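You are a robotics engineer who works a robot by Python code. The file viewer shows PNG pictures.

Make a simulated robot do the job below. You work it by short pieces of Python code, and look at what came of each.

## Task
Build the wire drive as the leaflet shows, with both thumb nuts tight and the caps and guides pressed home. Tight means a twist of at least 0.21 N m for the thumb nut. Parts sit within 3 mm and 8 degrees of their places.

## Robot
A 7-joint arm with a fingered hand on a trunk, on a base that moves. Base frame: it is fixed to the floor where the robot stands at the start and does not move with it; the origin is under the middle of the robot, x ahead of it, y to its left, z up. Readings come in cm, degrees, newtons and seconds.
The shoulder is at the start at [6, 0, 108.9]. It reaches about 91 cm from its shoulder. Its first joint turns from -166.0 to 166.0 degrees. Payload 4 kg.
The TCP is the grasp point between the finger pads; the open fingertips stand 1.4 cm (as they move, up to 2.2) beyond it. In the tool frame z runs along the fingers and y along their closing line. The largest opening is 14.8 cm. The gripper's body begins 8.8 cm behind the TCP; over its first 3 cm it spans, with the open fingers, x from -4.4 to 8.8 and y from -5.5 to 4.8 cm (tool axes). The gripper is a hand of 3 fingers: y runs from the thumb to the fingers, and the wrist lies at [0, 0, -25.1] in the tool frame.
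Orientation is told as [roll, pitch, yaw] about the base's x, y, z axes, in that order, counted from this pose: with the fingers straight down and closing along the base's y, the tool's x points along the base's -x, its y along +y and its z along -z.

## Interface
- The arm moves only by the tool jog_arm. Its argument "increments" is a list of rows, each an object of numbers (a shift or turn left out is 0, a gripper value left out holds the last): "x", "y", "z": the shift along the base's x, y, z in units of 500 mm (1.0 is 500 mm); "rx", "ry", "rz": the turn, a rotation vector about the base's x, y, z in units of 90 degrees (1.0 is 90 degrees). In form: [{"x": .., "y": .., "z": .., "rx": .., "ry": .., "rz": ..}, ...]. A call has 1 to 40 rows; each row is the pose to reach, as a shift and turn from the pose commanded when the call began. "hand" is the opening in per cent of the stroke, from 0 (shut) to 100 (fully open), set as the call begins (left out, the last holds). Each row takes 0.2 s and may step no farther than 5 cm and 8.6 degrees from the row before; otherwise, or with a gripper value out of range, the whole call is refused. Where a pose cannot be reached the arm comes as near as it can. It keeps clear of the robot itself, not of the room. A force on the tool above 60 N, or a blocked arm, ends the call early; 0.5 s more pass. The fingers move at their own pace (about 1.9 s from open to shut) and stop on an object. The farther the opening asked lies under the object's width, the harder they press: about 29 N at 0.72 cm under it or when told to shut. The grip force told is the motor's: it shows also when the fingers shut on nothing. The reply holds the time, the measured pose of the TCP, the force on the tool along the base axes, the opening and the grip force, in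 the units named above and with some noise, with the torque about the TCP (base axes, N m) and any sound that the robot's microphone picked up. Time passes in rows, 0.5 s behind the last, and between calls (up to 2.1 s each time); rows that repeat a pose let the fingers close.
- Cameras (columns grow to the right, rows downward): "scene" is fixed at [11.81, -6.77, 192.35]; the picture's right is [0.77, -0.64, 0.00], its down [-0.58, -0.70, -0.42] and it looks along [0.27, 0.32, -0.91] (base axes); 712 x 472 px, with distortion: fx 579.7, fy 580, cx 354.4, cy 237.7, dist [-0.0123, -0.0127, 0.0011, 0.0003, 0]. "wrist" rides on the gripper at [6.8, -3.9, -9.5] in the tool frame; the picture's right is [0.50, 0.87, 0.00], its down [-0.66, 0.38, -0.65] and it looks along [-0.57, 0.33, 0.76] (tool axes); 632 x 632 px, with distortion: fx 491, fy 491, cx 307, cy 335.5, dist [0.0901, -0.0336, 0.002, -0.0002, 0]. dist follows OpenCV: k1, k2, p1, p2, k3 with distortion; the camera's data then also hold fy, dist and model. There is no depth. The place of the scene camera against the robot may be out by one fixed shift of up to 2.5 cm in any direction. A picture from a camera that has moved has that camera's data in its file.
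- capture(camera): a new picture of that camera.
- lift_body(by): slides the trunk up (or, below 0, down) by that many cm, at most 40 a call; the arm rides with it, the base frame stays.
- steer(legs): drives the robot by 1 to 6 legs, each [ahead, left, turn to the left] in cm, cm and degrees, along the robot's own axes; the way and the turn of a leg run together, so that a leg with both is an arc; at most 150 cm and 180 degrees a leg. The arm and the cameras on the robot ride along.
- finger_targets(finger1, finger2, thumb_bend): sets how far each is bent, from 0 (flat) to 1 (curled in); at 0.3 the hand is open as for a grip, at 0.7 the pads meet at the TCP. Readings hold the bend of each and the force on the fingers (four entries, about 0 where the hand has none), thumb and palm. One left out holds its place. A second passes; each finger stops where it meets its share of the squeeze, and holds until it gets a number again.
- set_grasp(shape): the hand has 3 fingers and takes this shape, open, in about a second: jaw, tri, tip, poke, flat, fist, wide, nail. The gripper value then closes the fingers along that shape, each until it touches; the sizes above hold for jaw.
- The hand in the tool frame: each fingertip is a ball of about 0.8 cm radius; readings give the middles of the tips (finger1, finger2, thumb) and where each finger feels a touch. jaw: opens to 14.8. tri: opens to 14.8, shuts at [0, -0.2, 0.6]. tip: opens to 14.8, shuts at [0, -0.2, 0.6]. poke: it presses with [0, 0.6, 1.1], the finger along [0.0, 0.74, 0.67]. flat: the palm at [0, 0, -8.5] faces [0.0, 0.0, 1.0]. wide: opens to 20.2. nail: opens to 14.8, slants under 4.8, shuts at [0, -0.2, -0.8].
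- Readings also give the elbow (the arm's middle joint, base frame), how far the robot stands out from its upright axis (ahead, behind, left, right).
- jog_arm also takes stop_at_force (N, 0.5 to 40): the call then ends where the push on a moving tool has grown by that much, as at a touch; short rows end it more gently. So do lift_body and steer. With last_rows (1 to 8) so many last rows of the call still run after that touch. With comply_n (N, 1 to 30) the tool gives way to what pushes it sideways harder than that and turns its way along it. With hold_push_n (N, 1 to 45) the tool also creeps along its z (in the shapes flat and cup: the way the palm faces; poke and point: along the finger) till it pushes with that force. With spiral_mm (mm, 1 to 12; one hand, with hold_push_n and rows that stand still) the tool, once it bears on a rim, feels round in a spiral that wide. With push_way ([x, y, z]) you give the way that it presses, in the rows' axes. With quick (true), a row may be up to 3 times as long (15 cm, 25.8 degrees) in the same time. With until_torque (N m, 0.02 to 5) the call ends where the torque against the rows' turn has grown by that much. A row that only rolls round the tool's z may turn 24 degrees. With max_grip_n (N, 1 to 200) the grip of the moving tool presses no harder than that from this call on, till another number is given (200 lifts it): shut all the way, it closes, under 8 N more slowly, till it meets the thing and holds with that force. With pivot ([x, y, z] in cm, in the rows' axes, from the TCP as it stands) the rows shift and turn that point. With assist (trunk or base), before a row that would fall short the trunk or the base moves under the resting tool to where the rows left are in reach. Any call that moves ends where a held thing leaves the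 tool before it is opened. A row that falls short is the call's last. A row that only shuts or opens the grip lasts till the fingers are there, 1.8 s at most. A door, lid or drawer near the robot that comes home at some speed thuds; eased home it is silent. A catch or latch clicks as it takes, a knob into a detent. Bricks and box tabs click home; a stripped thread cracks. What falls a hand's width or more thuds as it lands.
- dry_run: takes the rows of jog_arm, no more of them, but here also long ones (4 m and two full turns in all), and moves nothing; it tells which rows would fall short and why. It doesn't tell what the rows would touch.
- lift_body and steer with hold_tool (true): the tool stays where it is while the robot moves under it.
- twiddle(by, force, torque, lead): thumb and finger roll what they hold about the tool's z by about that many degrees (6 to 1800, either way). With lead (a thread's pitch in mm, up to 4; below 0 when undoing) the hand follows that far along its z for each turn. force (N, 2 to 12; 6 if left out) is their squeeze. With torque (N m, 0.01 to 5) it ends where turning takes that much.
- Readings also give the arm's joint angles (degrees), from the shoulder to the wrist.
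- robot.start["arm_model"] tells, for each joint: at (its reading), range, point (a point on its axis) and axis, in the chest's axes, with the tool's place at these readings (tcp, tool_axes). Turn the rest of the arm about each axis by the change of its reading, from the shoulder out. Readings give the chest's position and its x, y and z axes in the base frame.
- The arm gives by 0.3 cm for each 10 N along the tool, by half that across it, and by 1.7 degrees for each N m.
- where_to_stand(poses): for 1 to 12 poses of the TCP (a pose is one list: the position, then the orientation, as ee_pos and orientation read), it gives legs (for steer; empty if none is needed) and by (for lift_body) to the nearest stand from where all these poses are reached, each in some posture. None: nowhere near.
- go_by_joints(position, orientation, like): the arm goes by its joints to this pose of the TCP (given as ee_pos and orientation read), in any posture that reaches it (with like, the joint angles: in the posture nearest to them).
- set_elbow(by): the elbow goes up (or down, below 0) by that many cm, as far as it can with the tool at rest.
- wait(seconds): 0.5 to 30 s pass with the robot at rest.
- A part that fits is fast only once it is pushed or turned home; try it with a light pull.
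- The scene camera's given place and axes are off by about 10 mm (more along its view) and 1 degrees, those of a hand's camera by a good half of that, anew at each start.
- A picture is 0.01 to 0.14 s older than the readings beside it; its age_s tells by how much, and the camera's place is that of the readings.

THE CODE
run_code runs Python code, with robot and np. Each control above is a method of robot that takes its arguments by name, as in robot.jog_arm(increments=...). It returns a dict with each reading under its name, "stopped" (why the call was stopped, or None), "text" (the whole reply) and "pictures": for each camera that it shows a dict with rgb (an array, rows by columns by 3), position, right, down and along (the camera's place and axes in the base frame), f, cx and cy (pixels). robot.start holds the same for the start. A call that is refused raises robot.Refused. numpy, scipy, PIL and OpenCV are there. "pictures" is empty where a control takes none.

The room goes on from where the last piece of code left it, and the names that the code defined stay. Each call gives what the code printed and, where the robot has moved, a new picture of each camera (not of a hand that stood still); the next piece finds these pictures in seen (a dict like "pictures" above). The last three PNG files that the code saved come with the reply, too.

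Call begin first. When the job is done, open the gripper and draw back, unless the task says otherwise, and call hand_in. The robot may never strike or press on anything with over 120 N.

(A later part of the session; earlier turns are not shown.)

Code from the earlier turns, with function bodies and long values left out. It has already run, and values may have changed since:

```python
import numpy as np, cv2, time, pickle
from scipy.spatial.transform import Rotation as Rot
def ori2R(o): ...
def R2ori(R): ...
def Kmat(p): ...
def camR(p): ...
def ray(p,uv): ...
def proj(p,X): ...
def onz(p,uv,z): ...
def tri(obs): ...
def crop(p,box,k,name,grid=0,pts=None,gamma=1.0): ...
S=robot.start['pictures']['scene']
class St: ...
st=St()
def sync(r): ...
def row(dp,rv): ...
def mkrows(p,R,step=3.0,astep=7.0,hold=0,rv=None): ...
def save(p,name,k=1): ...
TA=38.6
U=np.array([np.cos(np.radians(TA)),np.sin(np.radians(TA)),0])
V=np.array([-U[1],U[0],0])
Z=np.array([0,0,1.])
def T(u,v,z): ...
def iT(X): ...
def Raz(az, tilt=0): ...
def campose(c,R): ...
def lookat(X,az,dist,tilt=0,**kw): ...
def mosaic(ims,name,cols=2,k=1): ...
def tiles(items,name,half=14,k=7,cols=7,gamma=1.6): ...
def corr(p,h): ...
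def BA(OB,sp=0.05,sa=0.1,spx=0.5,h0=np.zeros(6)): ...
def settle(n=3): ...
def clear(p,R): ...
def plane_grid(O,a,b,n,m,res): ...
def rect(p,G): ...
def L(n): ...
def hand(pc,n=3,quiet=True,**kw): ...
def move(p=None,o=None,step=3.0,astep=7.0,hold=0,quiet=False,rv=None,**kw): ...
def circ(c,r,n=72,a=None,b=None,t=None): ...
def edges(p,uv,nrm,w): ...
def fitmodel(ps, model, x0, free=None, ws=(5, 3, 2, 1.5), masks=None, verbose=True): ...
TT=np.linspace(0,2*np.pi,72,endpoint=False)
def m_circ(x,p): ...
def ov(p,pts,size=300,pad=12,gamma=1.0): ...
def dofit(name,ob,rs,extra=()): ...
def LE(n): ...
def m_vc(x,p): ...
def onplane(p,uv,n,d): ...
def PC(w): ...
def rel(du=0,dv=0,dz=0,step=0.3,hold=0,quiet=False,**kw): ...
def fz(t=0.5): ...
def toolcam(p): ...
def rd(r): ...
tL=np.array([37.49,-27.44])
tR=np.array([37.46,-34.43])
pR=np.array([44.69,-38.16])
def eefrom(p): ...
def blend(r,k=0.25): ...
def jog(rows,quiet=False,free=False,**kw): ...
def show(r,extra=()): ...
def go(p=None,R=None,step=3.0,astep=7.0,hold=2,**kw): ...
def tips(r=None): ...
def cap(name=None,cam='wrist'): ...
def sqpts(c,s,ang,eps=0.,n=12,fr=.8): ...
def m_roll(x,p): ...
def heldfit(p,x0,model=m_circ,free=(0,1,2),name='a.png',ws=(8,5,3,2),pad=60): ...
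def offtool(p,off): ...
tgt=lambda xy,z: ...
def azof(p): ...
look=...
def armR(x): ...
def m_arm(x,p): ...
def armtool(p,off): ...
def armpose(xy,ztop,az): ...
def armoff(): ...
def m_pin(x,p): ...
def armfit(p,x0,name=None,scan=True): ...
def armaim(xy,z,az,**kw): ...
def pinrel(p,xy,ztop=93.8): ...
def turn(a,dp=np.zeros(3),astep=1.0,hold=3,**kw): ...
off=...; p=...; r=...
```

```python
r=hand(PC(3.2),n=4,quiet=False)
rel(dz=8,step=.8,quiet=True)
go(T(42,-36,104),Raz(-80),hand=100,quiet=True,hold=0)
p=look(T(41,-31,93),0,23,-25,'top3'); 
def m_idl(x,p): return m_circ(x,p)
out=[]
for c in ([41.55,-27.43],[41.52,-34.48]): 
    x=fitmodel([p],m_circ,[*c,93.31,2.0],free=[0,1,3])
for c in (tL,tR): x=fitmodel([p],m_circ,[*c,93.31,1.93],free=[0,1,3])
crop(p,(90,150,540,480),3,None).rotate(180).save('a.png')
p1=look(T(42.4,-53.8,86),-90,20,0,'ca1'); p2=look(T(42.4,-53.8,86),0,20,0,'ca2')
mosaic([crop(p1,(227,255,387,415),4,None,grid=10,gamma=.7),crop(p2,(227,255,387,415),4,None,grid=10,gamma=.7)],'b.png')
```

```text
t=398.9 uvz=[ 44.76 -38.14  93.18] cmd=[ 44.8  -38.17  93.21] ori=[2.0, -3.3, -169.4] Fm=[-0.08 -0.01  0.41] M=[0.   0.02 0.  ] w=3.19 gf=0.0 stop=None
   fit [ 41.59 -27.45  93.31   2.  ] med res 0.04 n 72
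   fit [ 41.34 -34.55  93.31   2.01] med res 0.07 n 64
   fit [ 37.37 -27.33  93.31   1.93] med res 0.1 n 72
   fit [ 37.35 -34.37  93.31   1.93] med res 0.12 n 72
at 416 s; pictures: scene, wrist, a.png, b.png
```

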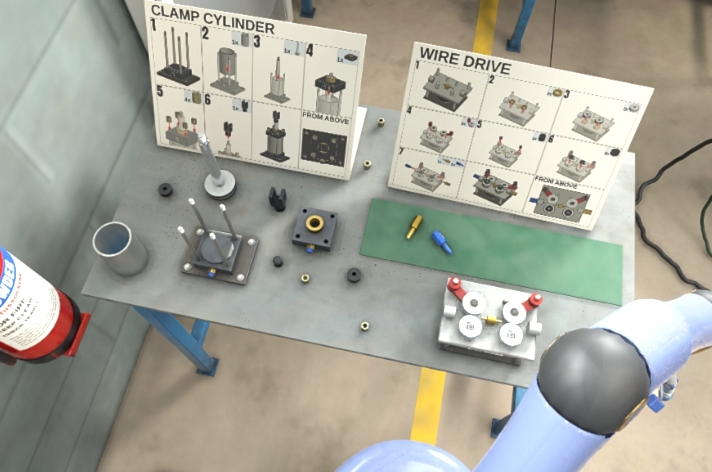

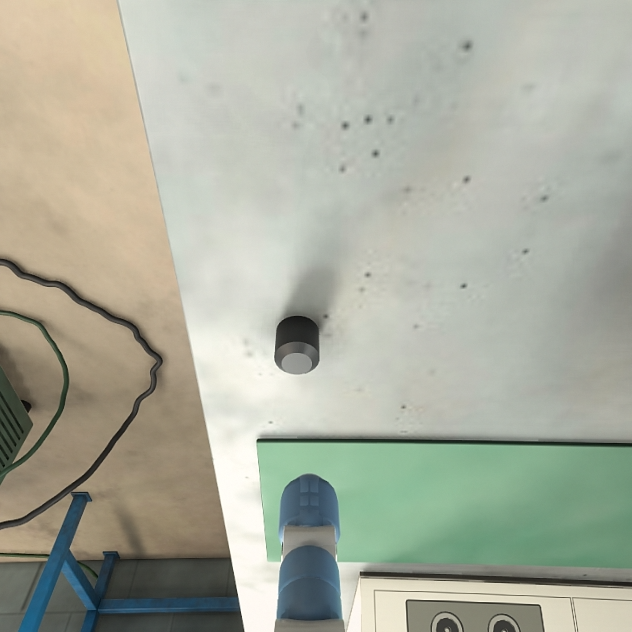

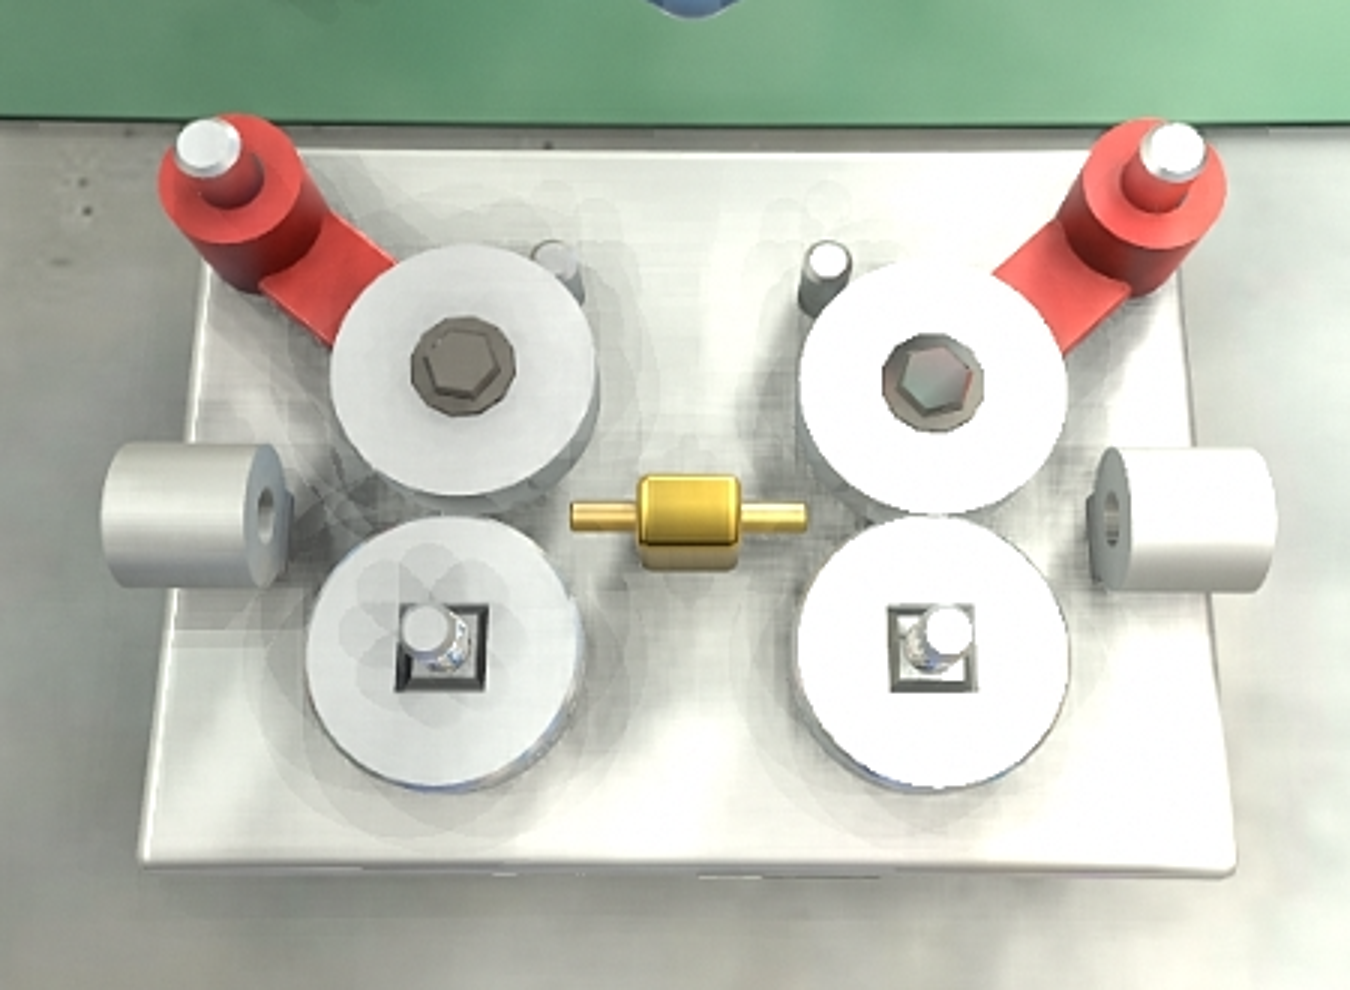

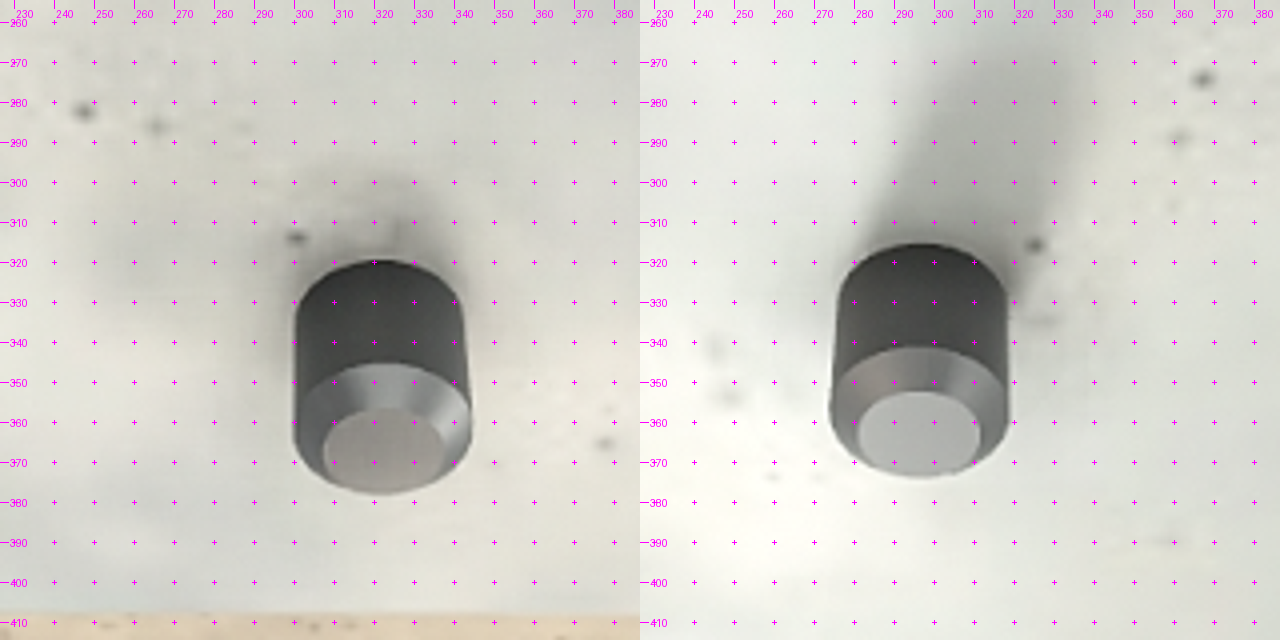

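```python
X,e=tri([(p1,(322.5,367.3)),(p2,(296.3,363))]); print(iT(X),e)
def m_cap(x,p):
    # top centre(3), r_top, r, chamfer h, height, tilt u, tilt v
    c=T(*x[:3]); n=Z+U*np.radians(x[7])+V*np.radians(x[8]); n/=np.linalg.norm(n); a=U-n*(U@n); a/=np.linalg.norm(a); b=np.cross(n,a)
    w=np.array(p['position'])-c; t0=np.arctan2(w@b,w@a); tb=t0+np.linspace(-1,1,30); tc=t0+np.linspace(-1.8,1.8,50)
    f=lambda e: np.vstack([circ(c,x[3],t=TT+e,a=a,b=b),circ(c-x[5]*n,x[4],t=tc+e,a=a,b=b),circ(c-x[6]*n,x[4],t=tb+e,a=a,b=b)])
    return f(0),f(.01)
x=fitmodel([p1,p2],m_cap,[*iT(X),.6,.9,.3,2.0,0,0],free=range(7)); CAP=x.copy()
mosaic([ov(q,m_cap(x,q)[0],500) for q in (p1,p2)],'b.png')
go(T(x[0],x[1],94),Raz(-30),hand=PC(3.0),quiet=True,hold=0)
go(T(x[0],x[1],89.5),Raz(-30),step=1)
p=cap('ca3'); off=heldfit(p,[0,0,-2.5,*CAP[3:]],m_cap,free=(0,1,2))
```

```text
[ 42.88 -54.35  86.88] [0.032, 0.032]
   fit [ 42.86 -54.35  86.92   0.61   0.91   0.31   1.89   0.     0.  ] med res 0.41 n 299
t=418.8 uvz=[ 42.86 -54.36  89.67] cmd=[ 42.86 -54.36  89.54] ori=[0.0, 0.0, -21.4] Fm=[-0.01  0.24 -0.22] M=[-0.04  0.01  0.05] w=3.09 gf=0.1 stop=None
   fit [ 42.75 -54.23  87.02   0.61   0.91   0.31   1.89   0.     0.  ] med res 0.3 n 128
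  offset from TCP (uvz) [-0.13  0.13 -2.51] cam az -30.11
at 419 s; pictures: scene, wrist, b.png, a.png
```

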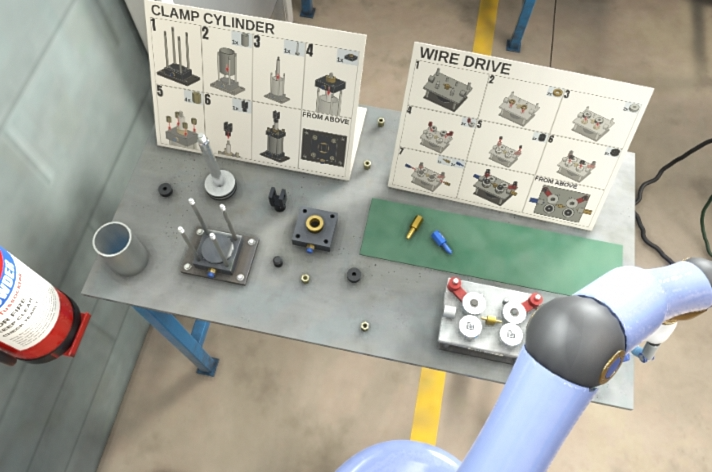

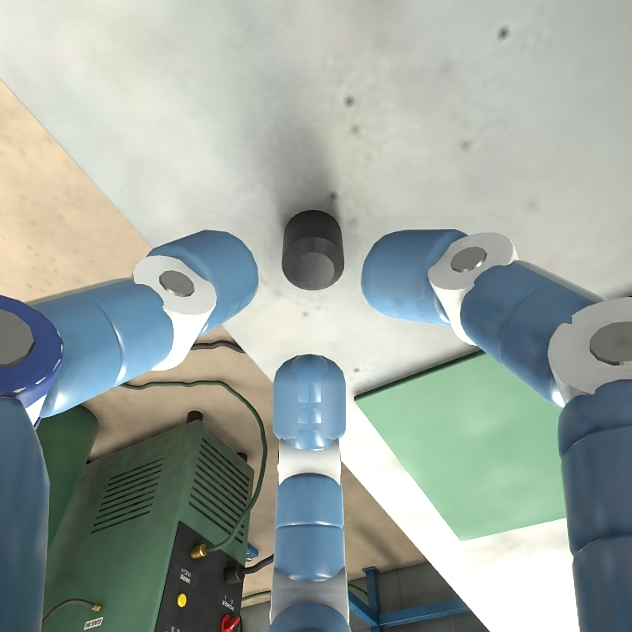

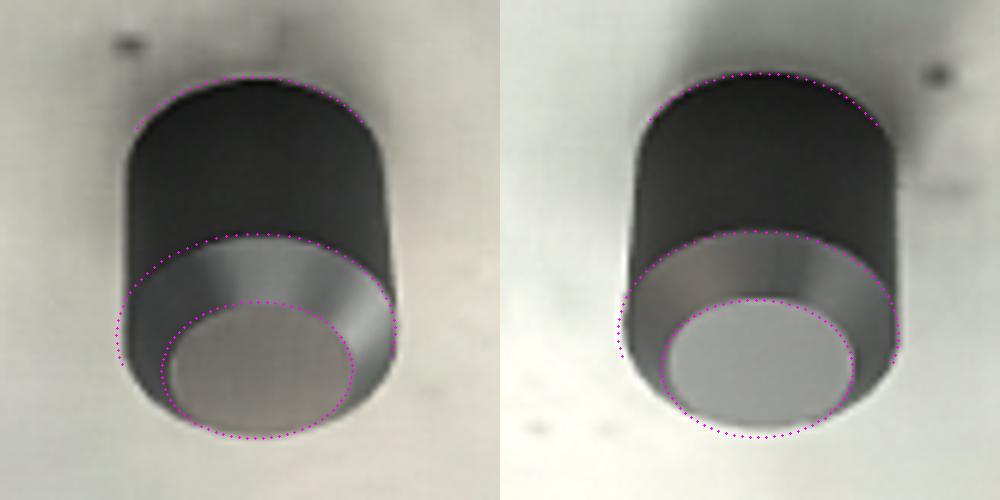

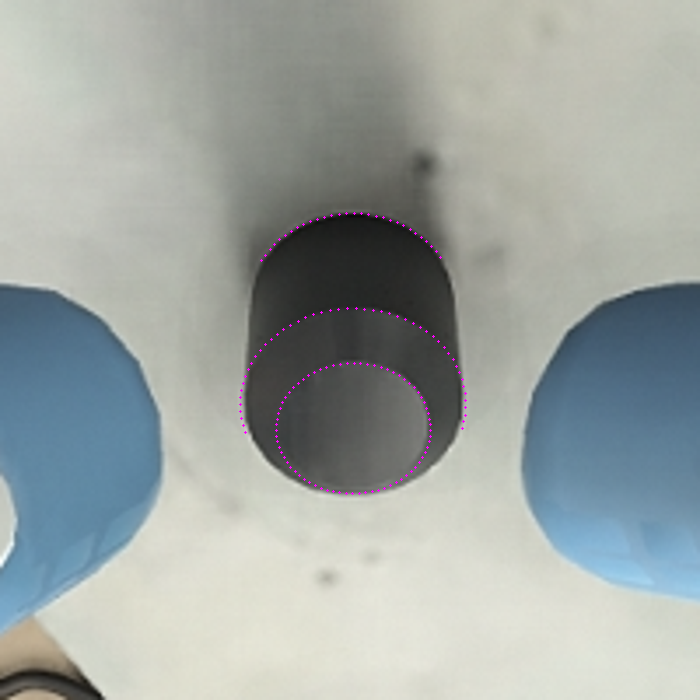

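```python
CAP[3:7]=[.6,.89,.3,1.9]
r=move(T(42.82,-54.30,86.7),step=.3,hold=2,stop_at_force=2.5); tips()
r=hand(0,n=8,max_grip_n=15,quiet=False); tips()
r=rel(dz=1.5,step=.3,hold=2); tips()
p=cap('ca4'); off=heldfit(p,[0,0,.22,*CAP[3:]],m_cap,free=(0,1,2,7,8),name='b.png')
rel(dz=11,step=1.2,quiet=True)
go(T(*pR,99.5),Raz(-30),step=2,quiet=True)
go(T(*(pR-off[:2]),97.8),Raz(-30),step=.5,stop_at_force=3)
p=cap('ca5'); off=heldfit(p,off,m_cap,free=(0,1,2,7,8),name=None)
xp=fitmodel([p],m_circ,[*pR,93.31,1.1],free=[0,1],ws=(6,4,2)); e=iT(p['ee']); print('hub rel',xp[:2]-e[:2],e)
xx=off.copy();xx[:3]+=e; ov(p,np.vstack([m_cap(xx,p)[0],m_circ(xp,p)[0]]),900,20).save('a.png')
```

```text
t=421.4 uvz=[ 42.79 -54.21  86.63] cmd=[ 42.82 -54.3   86.7 ] ori=[0.0, 0.1, -21.4] Fm=[0.31 0.06 0.51] M=[-0.04  0.    0.01] w=3.1 gf=0.0 stop=None
   tips [[2.04, 1.25, 0.69], [-2.03, 1.13, 0.61], [0.05, -2.28, 0.63]] ff [0.0, 0.0, 0.1, 0.0, 0.0, 0.0] touch None
t=424.0 uvz=[ 42.79 -54.21  86.65] cmd=[ 42.82 -54.3   86.7 ] ori=[0.0, 0.0, -21.4] Fm=[ 0.11 -0.01  0.24] M=[ 0.02 -0.01 -0.04] w=1.44 gf=14.4 stop=None
   tips [[1.18, 0.72, 0.55], [-1.22, 0.62, 0.37], [0.03, -1.25, 0.46]] ff [13.3, 13.7, 0.0, 0.0, 13.5, 0.0] touch [[0.79, 0.37, 0.5], [-0.71, 0.44, 0.5], [0.0, -0.78, 0.52]]
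t=425.5 uvz=[ 42.86 -54.18  88.15] cmd=[ 42.82 -54.3   88.2 ] ori=[0.0, 0.0, -21.4] Fm=[-0.33  0.3   0.4 ] M=[-0.05 -0.03 -0.01] w=1.44 gf=14.9 stop=None
   tips [[1.28, 0.59, 0.51], [-1.22, 0.62, 0.37], [0.03, -1.25, 0.46]] ff [13.2, 13.5, 0.0, 0.0, 13.3, 0.1] touch [[0.83, 0.38, 0.43], [-0.74, 0.41, 0.49], [0.05, -0.82, 0.42]]
   fit [ 42.93 -54.37  88.39   0.6    0.89   0.3    1.9   -0.01  -1.13] med res 0.15 n 131
  offset from TCP (uvz) [-0.03  0.02  0.33] cam az -30.09
t=431.9 uvz=[ 44.66 -38.12  97.77] cmd=[ 44.7  -38.17  97.79] ori=[0.0, 0.0, -21.4] Fm=[ 0.09 -0.11  0.04] M=[-0.02  0.01  0.02] w=1.48 gf=15.0 stop=None
   fit [ 44.74 -38.1   98.14   0.6    0.89   0.3    1.9    0.08  -0.34] med res 0.2 n 118
  offset from TCP (uvz) [-0.02  0.06  0.36] cam az -30.07
   fit [ 44.81 -38.19  93.31   1.1 ] med res 0.24 n 68
hub rel [ 0.05 -0.03] [ 44.76 -38.16  97.78]
at 432 s; pictures: scene, wrist, b.png, a.png
```

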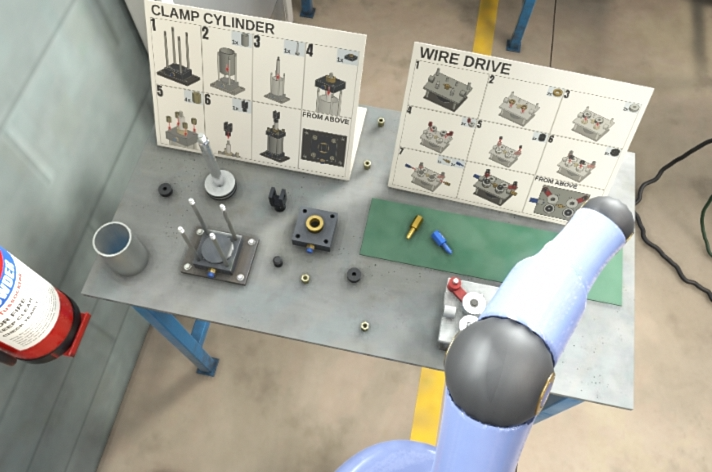

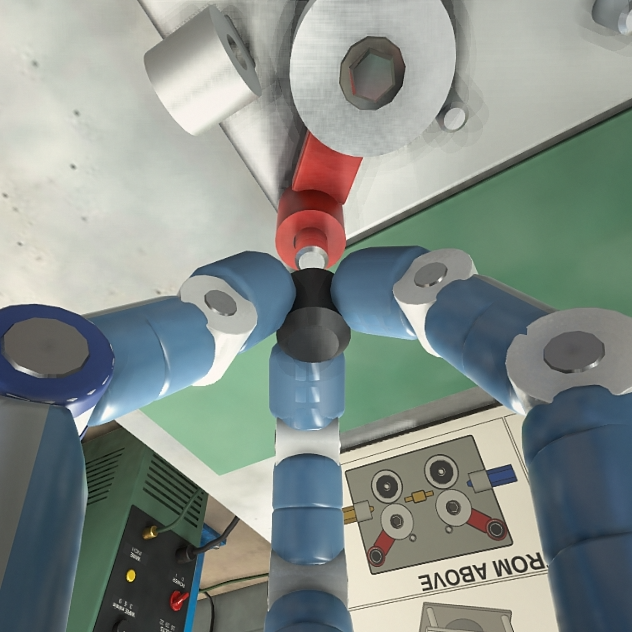

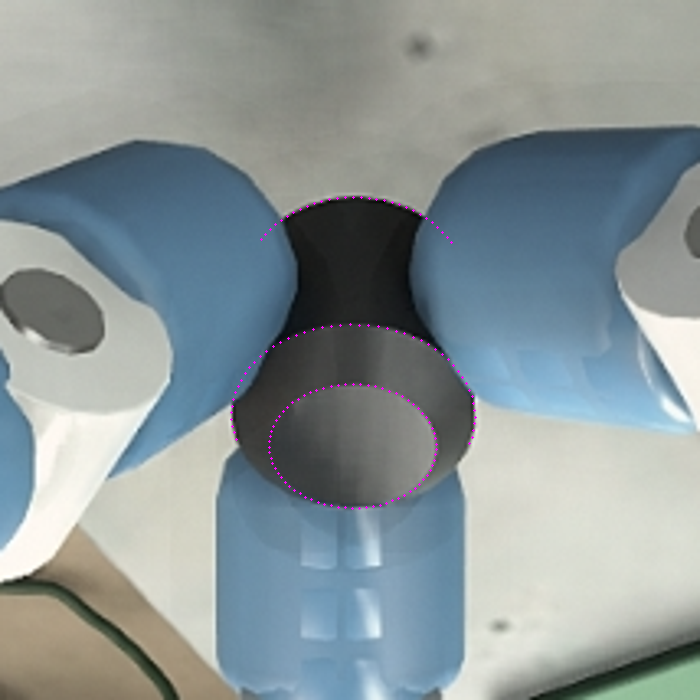

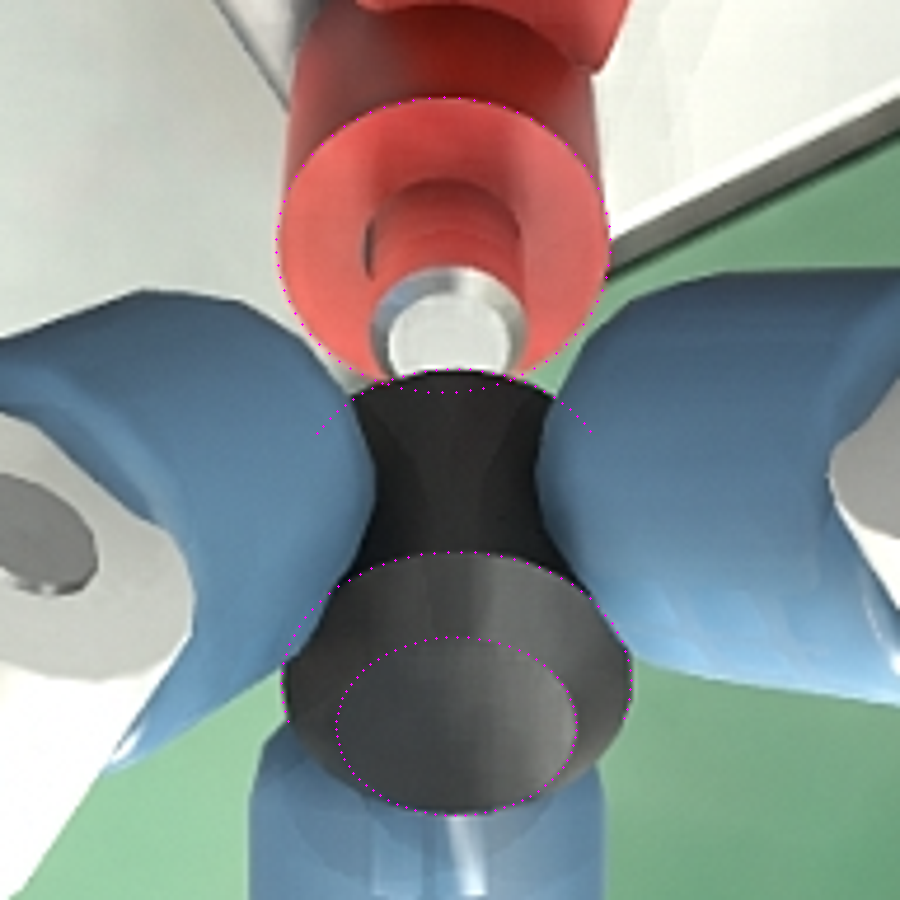

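```python
xp=fitmodel([p],m_circ,[*pR,94.52,.38],free=[0,1,3],ws=(6,4,2)); d=xp[:2]-e[:2]-off[:2]; print(d)
rel(d[0]*.7,d[1]*.8,-1.4,step=.3,hold=2,stop_at_force=3)
r=rel(dz=-1.7,step=.06,stop_at_force=8); tips(); print(fz())
p=cap('ca6'); off=heldfit(p,off,m_cap,free=(0,1,2,7,8))
```

```text
fit [ 44.78 -38.14  94.52   0.38] med res 0.05 n 55
[ 0.04 -0.04]
t=433.5 uvz=[ 44.7  -38.2   96.29] cmd=[ 44.73 -38.2   96.39] ori=[0.0, 0.0, -21.4] Fm=[-0.23 -0.13 -0.01] M=[-0.02  0.02  0.  ] w=1.48 gf=15.0 stop=None
t=439.6 uvz=[ 44.75 -38.24  94.84] cmd=[ 44.73 -38.2   94.69] ori=[0.1, 0.0, -21.4] F=[0.64 0.   6.  ] M=[ 0.02 -0.01  0.  ] w=1.48 gf=15.1 stop=None
   tips [[1.22, 0.65, 0.5], [-1.22, 0.62, 0.37], [0.03, -1.25, 0.46]] ff [13.3, 13.9, 0.0, 0.0, 14.2, 0.0] touch [[0.7, 0.48, 0.53], [-0.74, 0.42, 0.61], [-0.02, -0.8, 0.5]]
[-0.13  0.17  4.87]
   fit [ 44.67 -38.04  95.28   0.6    0.89   0.3    1.9   -0.26  -0.1 ] med res 0.21 n 115
  offset from TCP (uvz) [-0.04  0.07  0.44] cam az -30.02
at 440 s; pictures: scene, wrist, a.png
```

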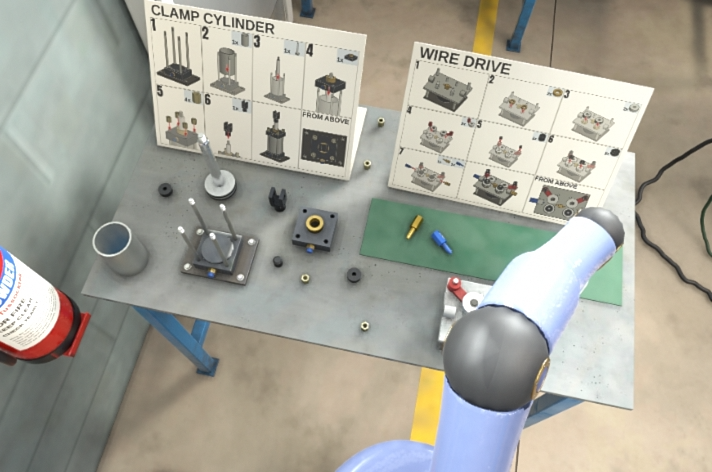

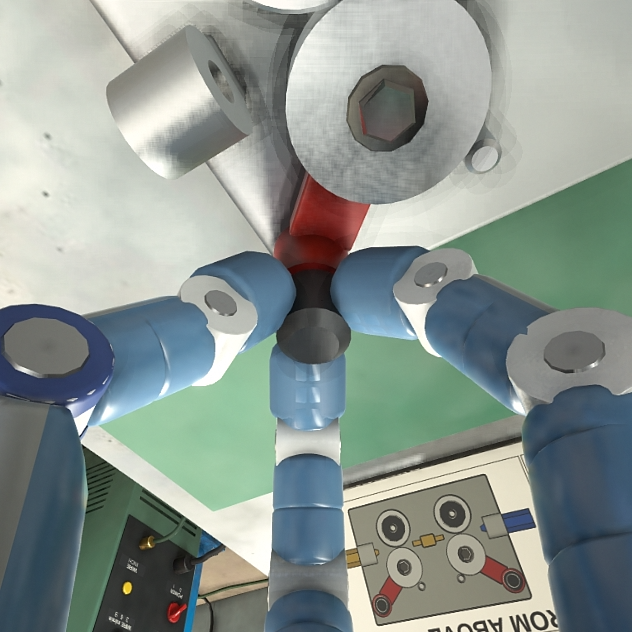

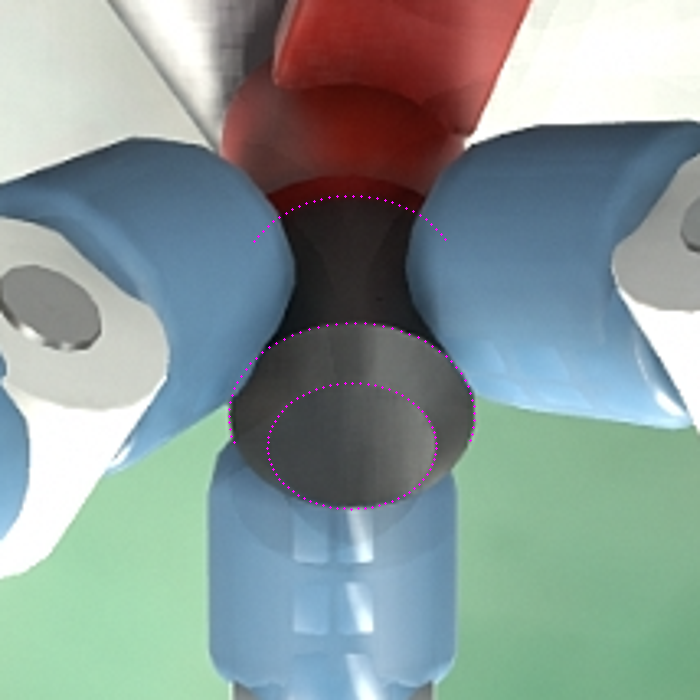

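```python
for i in range(4):
    r=rel(dz=-.12,step=.04,hold=3,stop_at_force=12,max_grip_n=22); tips()
    if iT(r.get('mean force',r['ft_force']))[2]>18: break
print(r['text'])
p=cap('ca7'); off=heldfit(p,off,m_cap,free=(0,1,2,7,8))
```

```text
t=441.6 uvz=[ 44.75 -38.24  94.8 ] cmd=[ 44.73 -38.2   94.57] ori=[0.1, 0.0, -21.4] Fm=[-0.6   0.04  5.63] M=[-0.01  0.01  0.02] w=1.53 gf=21.9 stop=None
   tips [[1.25, 0.69, 0.55], [-1.22, 0.62, 0.37], [0.03, -1.25, 0.46]] ff [19.3, 21.0, 0.0, 0.0, 21.0, 0.0] touch [[0.81, 0.51, 0.51], [-0.75, 0.4, 0.48], [0.01, -0.75, 0.46]]
t=443.2 uvz=[ 44.66 -38.24  94.96] cmd=[ 44.73 -38.2   94.45] ori=[0.1, 0.0, -21.4] Fm=[-0.75  0.45  8.08] M=[-0.02  0.02 -0.01] w=1.52 gf=22.1 stop=None
   tips [[1.25, 0.69, 0.55], [-1.13, 0.63, 0.54], [0.03, -1.25, 0.46]] ff [19.9, 20.6, 0.1, 0.0, 21.2, 0.0] touch [[0.84, 0.55, 0.54], [-0.7, 0.44, 0.5], [0.01, -0.83, 0.38]]
t=445.1 uvz=[ 44.67 -38.24  94.94] cmd=[ 44.73 -38.2   94.33] ori=[0.1, -0.2, -21.5] Fm=[-0.67  0.49 10.18] M=[ 0.03 -0.01 -0.01] w=1.55 gf=21.9 stop=None
   more: {'heard': 'snap'}
   tips [[1.25, 0.69, 0.55], [-1.13, 0.63, 0.54], [0.03, -1.25, 0.46]] ff [20.2, 20.7, 0.1, 0.0, 21.3, 0.1] touch [[0.8, 0.51, 0.49], [-0.64, 0.37, 0.49], [0.0, -0.77, 0.46]]
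t=447.0 uvz=[ 44.66 -38.24  94.91] cmd=[ 44.73 -38.2   94.21] ori=[0.1, -0.2, -21.5] Fm=[-0.61  0.4  12.79] M=[-0.01  0.01  0.  ] w=1.56 gf=21.9 stop=None
   tips [[1.25, 0.69, 0.55], [-1.13, 0.63, 0.54], [0.03, -1.25, 0.46]] ff [20.7, 20.9, 0.1, 0.0, 21.6, 0.0] touch [[0.75, 0.51, 0.45], [-0.71, 0.34, 0.5], [-0.03, -0.74, 0.5]]
time: 447.0
ee_pos: [58.76, -2.02, 94.91]
orientation: [0.1, -0.2, -21.5]
ft_force: [-0.4, 0.9, 13.3]
mean force: [-0.73, -0.07, 12.79]
wrist_torque: [-0.01, 0.0, 0.0]
grip_width: 1.56
grip_force: 21.9
shape: tip
bend: [0.67, 0.68, 0.66]
finger forces: [20.7, 20.9, 0.1, 0.0, 21.6, 0.0]
fingertips: [[1.25, 0.69, 0.55], [-1.13, 0.63, 0.54], [0.03, -1.25, 0.46]]
touch: [[0.75, 0.51, 0.45], [-0.71, 0.34, 0.5], [-0.03, -0.74, 0.5]]
joint angles: [-13.3, 31.8, -37.7, 102.4, 23.6, 53.7, -64.4]
elbow: [30.84, -5.3, 135.99]
joints allow a turn about the tool's z of: [270.0, -170.0]
trunk travel left (down, up): [-52.6, 6.4]
robot x, y, heading: [11.62, -23.81, 38.8]
stands out: [55.7, 33.5, 34.0, 29.0]
chest position: [12.0, -23.79, 109.12]
chest axes: [[0.781, 0.6245, 0.0007], [-0.6245, 0.781, -0.0003], [-0.0008, -0.0002, 1.0]]
   fit [ 44.7  -38.14  95.2    0.6    0.89   0.3    1.9   -0.17  -0.34] med res 0.14 n 113
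  offset from TCP (uvz) [-0.02  0.09  0.55] cam az -30.13
at 447 s; pictures: scene, wrist, a.png
```

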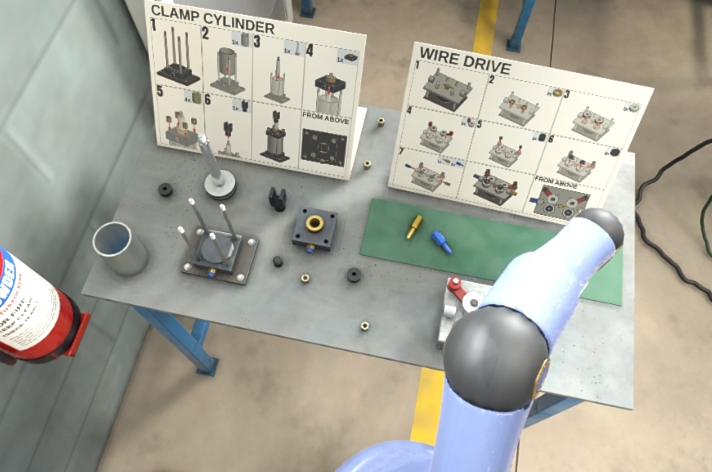

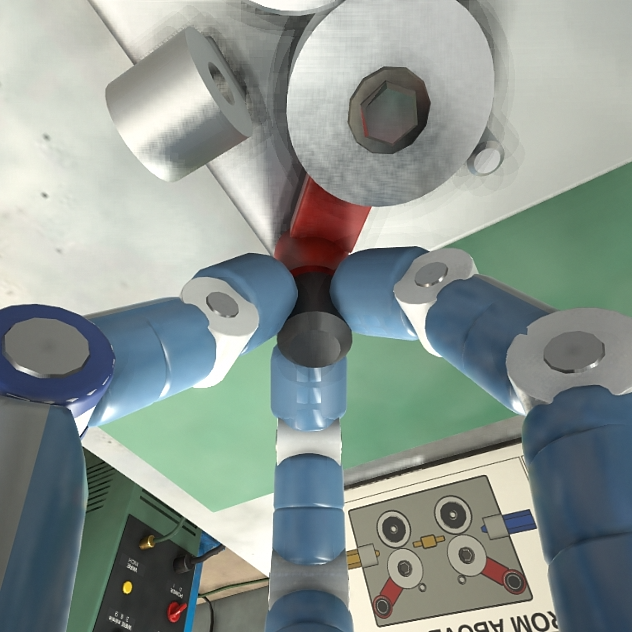

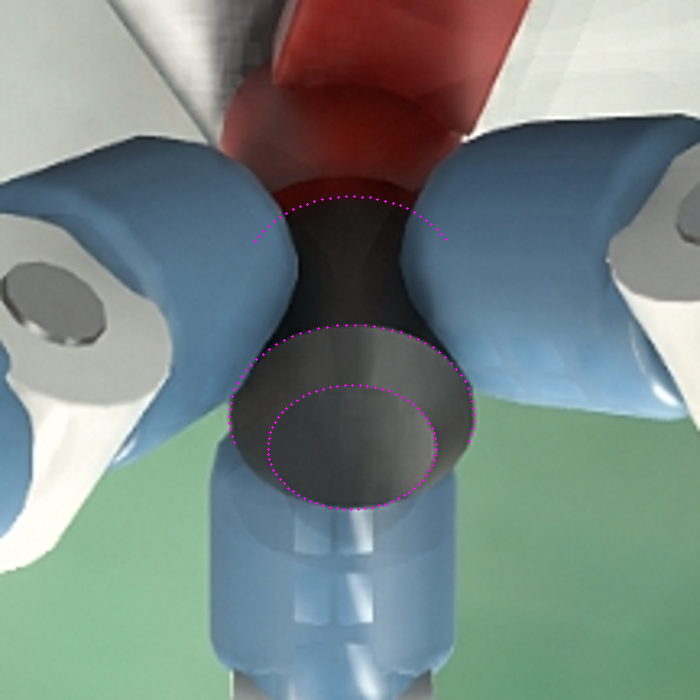

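```python
r=rel(dz=.62,step=.1,hold=3)
r=rel(dz=.15,step=.05,hold=3)
r=rel(dz=-.12,step=.05,hold=2)
r=hand(PC(3.0),n=4,quiet=False)
rel(dz=9,step=.8,quiet=True)
save(cap('ca8'),'b.png',1.3)
for P_ in (T(44.6,11.2,87),T(45,-4,87),T(55.6,38.5,87)):
    for az in (0,-60):
        print(iT(P_),az,robot.where_to_stand(poses=[list(P_)+list(R2ori(Raz(az)))])['text'][:200])
```

```text
t=449.5 uvz=[ 44.77 -38.23  95.04] cmd=[ 44.73 -38.2   94.83] ori=[-0.1, 0.0, -21.6] Fm=[-0.42 -0.3   1.31] M=[-0.01 -0.   -0.01] w=1.56 gf=22.1 stop=None
t=451.4 uvz=[ 44.77 -38.23  95.07] cmd=[ 44.73 -38.2   94.98] ori=[-0.1, 0.0, -21.6] Fm=[-0.26 -0.04 -1.92] M=[-0.01 -0.03  0.02] w=1.55 gf=22.2 stop=None
t=452.9 uvz=[ 44.77 -38.22  95.05] cmd=[ 44.73 -38.2   94.86] ori=[-0.1, 0.0, -21.6] Fm=[-0.33 -0.21 -0.14] M=[ 0.   -0.01 -0.01] w=1.55 gf=22.3 stop=None
t=454.7 uvz=[ 44.78 -38.22  95.04] cmd=[ 44.73 -38.2   94.86] ori=[-0.1, 0.0, -21.6] Fm=[ 0.05 -0.04  0.58] M=[-0.02  0.   -0.03] w=2.92 gf=0.1 stop=None
[44.6 11.2 87. ] 0 legs: [[7.5, 0.0, 0.0]]
by: 0.0
[44.6 11.2 87. ] -60 legs: [[7.5, 0.0, 0.0]]
by: 0.0
[45. -4. 87.] 0 legs: []
by: 0.0
[45. -4. 87.] -60 legs: []
by: 0.0
[55.6 38.5 87. ] 0 legs: [[15.0, 30.0, 0.0]]
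by: 0.0
[55.6 38.5 87. ] -60 legs: [[15.0, 30.0, 0.0]]
by: 0.0
at 458 s; pictures: scene, wrist, b.png
```

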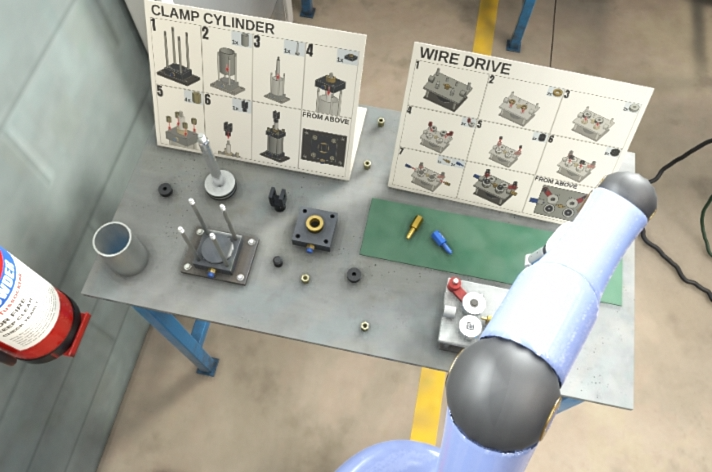

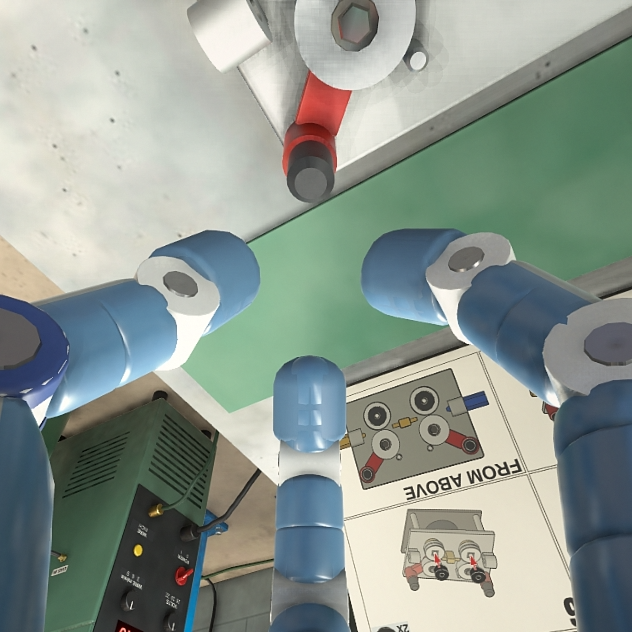

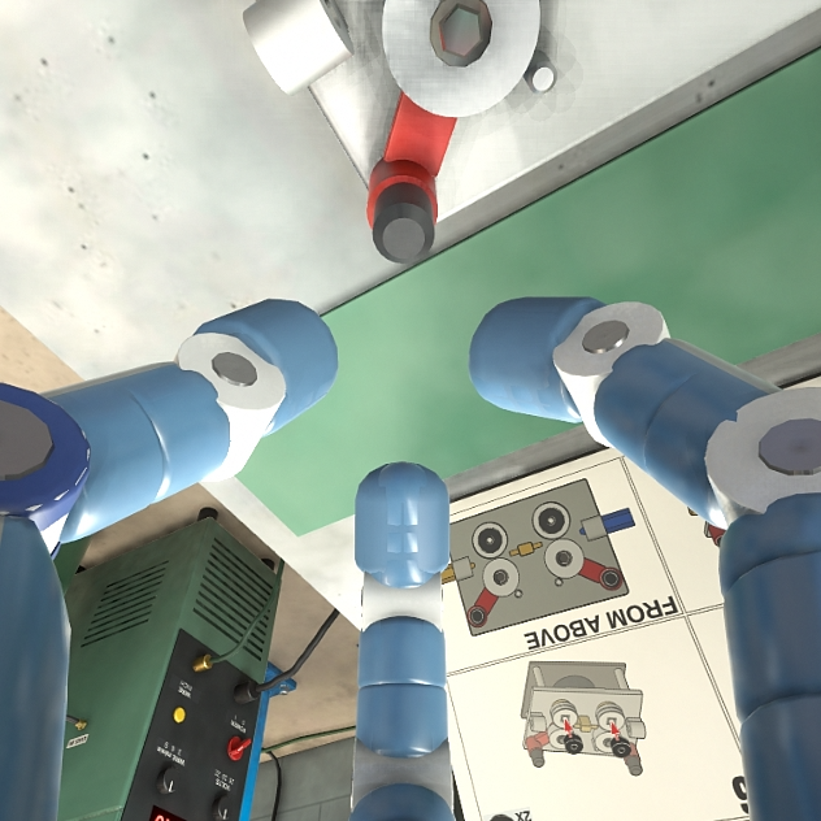

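```python
go(T(35,-20,116),Raz(20),hand=100,hold=0,quiet=True)
r=go(T(24,2,118),Raz(100)); print(r['joint angles'])
p=cap('floorL'); save(p,'a.png',1.5)
```

```text
t=462.7 uvz=[ 23.98   2.05 118.  ] cmd=[ 23.99   2.01 118.  ] ori=[0.0, 0.0, 108.6] Fm=[-0.03  0.32  0.28] M=[0.01 0.   0.02] w=14.63 gf=0.0 stop=None
[-56.7, 0.5, -6.6, 95.2, 0.1, 84.2, -109.9]
at 463 s; pictures: scene, wrist, a.png
```

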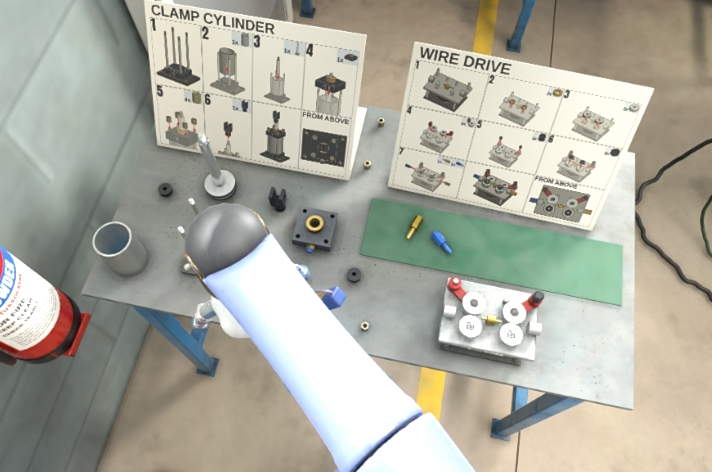

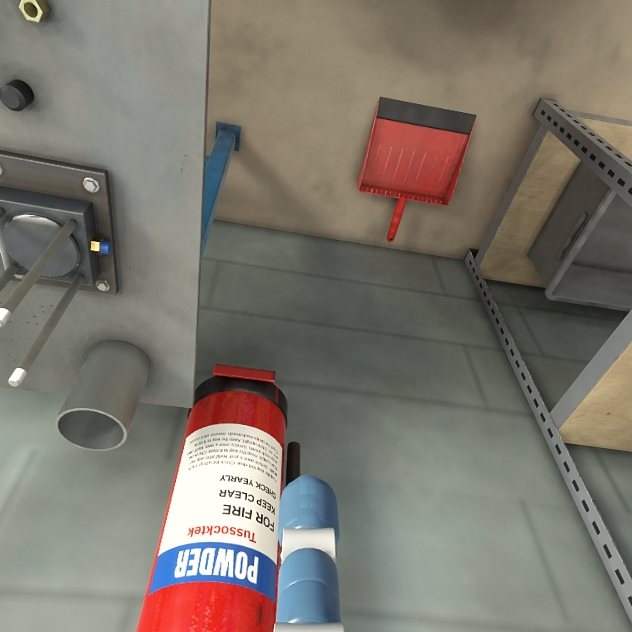

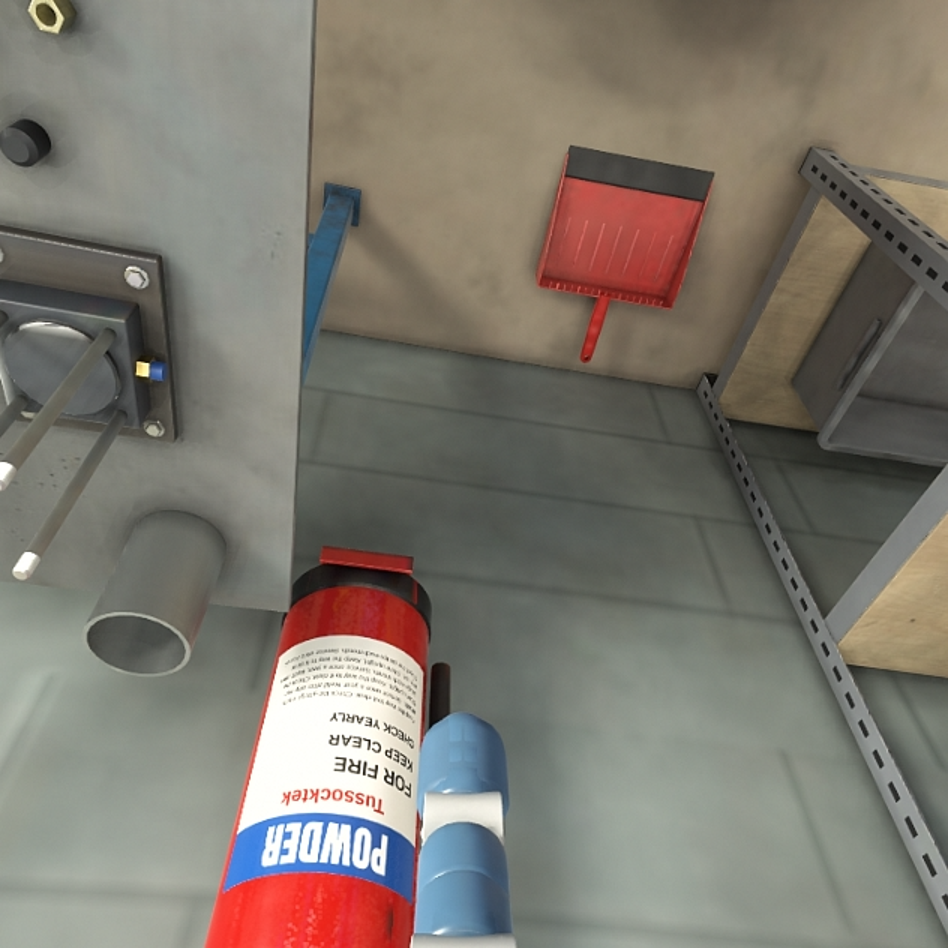

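```python
for n,uv in dict(pan1=(380,97),pan2=(476,115),shelf=(541,98),shelf2=(470,250),leg=(230,124),wall=(300,234)).items(): print(n,iT(onz(p,uv,0)))
print('ext',tri([(p,(245,368)),(S,(78,335))]), iT(tri([(p,(245,368)),(S,(78,335))])[0]))
for n,a,b in [('capB',(12,96),(277,259)),('rodFR',(2,317),(212,235.5)),('rodFL',(17,377),(180,229)),('tube',(92,428),(112,238))]:
    X,e=tri([(p,a),(S,b)]); print(n,iT(X),e)
print(robot.start['stands out'],st.r['stands out'],st.r['robot x, y, heading'])
```

```text
pan1 [ 2.39 25.62  0.  ]
pan2 [-21.58  25.67   0.  ]
shelf [-34.98  19.74   0.  ]
shelf2 [-35.09  61.24   0.  ]
leg [37.07 38.02  0.  ]
wall [15.09 64.67  0.  ]
ext (array([-13.67,  58.1 ,  67.69]), [0.071, 0.071]) [25.56 53.93 67.69]
capB [48.92 13.01 77.71] [0.631, 0.631]
rodFR [43.1  21.29 97.98] [0.365, 0.365]
rodFL [43.01 27.23 98.38] [0.365, 0.365]
tube [41.2  42.57 91.25] [0.205, 0.205]
[40.8, 28.5, 34.0, 26.1] [38.2, 33.5, 37.2, 29.0] [11.62, -23.81, 38.8]
at 463 s; pictures: none, as the robot has not moved
```

```python
def steer(legs,**kw):
    r=robot.steer(legs=legs,**kw); sync(r); show(r); x,y,hd=r['robot x, y, heading']; print('base uv',iT([x,y,0])[:2],'heading',round(hd-TA,1)); return r
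go(T(32,-15,116),Raz(30),quiet=True)
steer([[2,16,0]])
p1=look(T(44.8,11.4,86),45,34,0,'cb1'); p2=look(T(44.8,11.4,86),-20,30,0,'cb2')
mosaic([p1,p2],'a.png')
mosaic([crop(p1,(247,275,367,395),5,None,grid=10,gamma=.7),crop(p2,(247,275,367,395),5,None,grid=10,gamma=.7)],'b.png')
```

```text
t=467.4 uvz=[ 33.97   0.98 115.88] cmd=[ 33.97   0.98 115.88] ori=[0.3, -0.1, 38.8] F=[-0.5  -0.63  1.  ] M=[ 0.02 -0.   -0.02] w=14.64 gf=0.0 stop=None
base uv [ -3.2  -10.41] heading -0.1
at 473 s; pictures: scene, wrist, a.png, b.png
```

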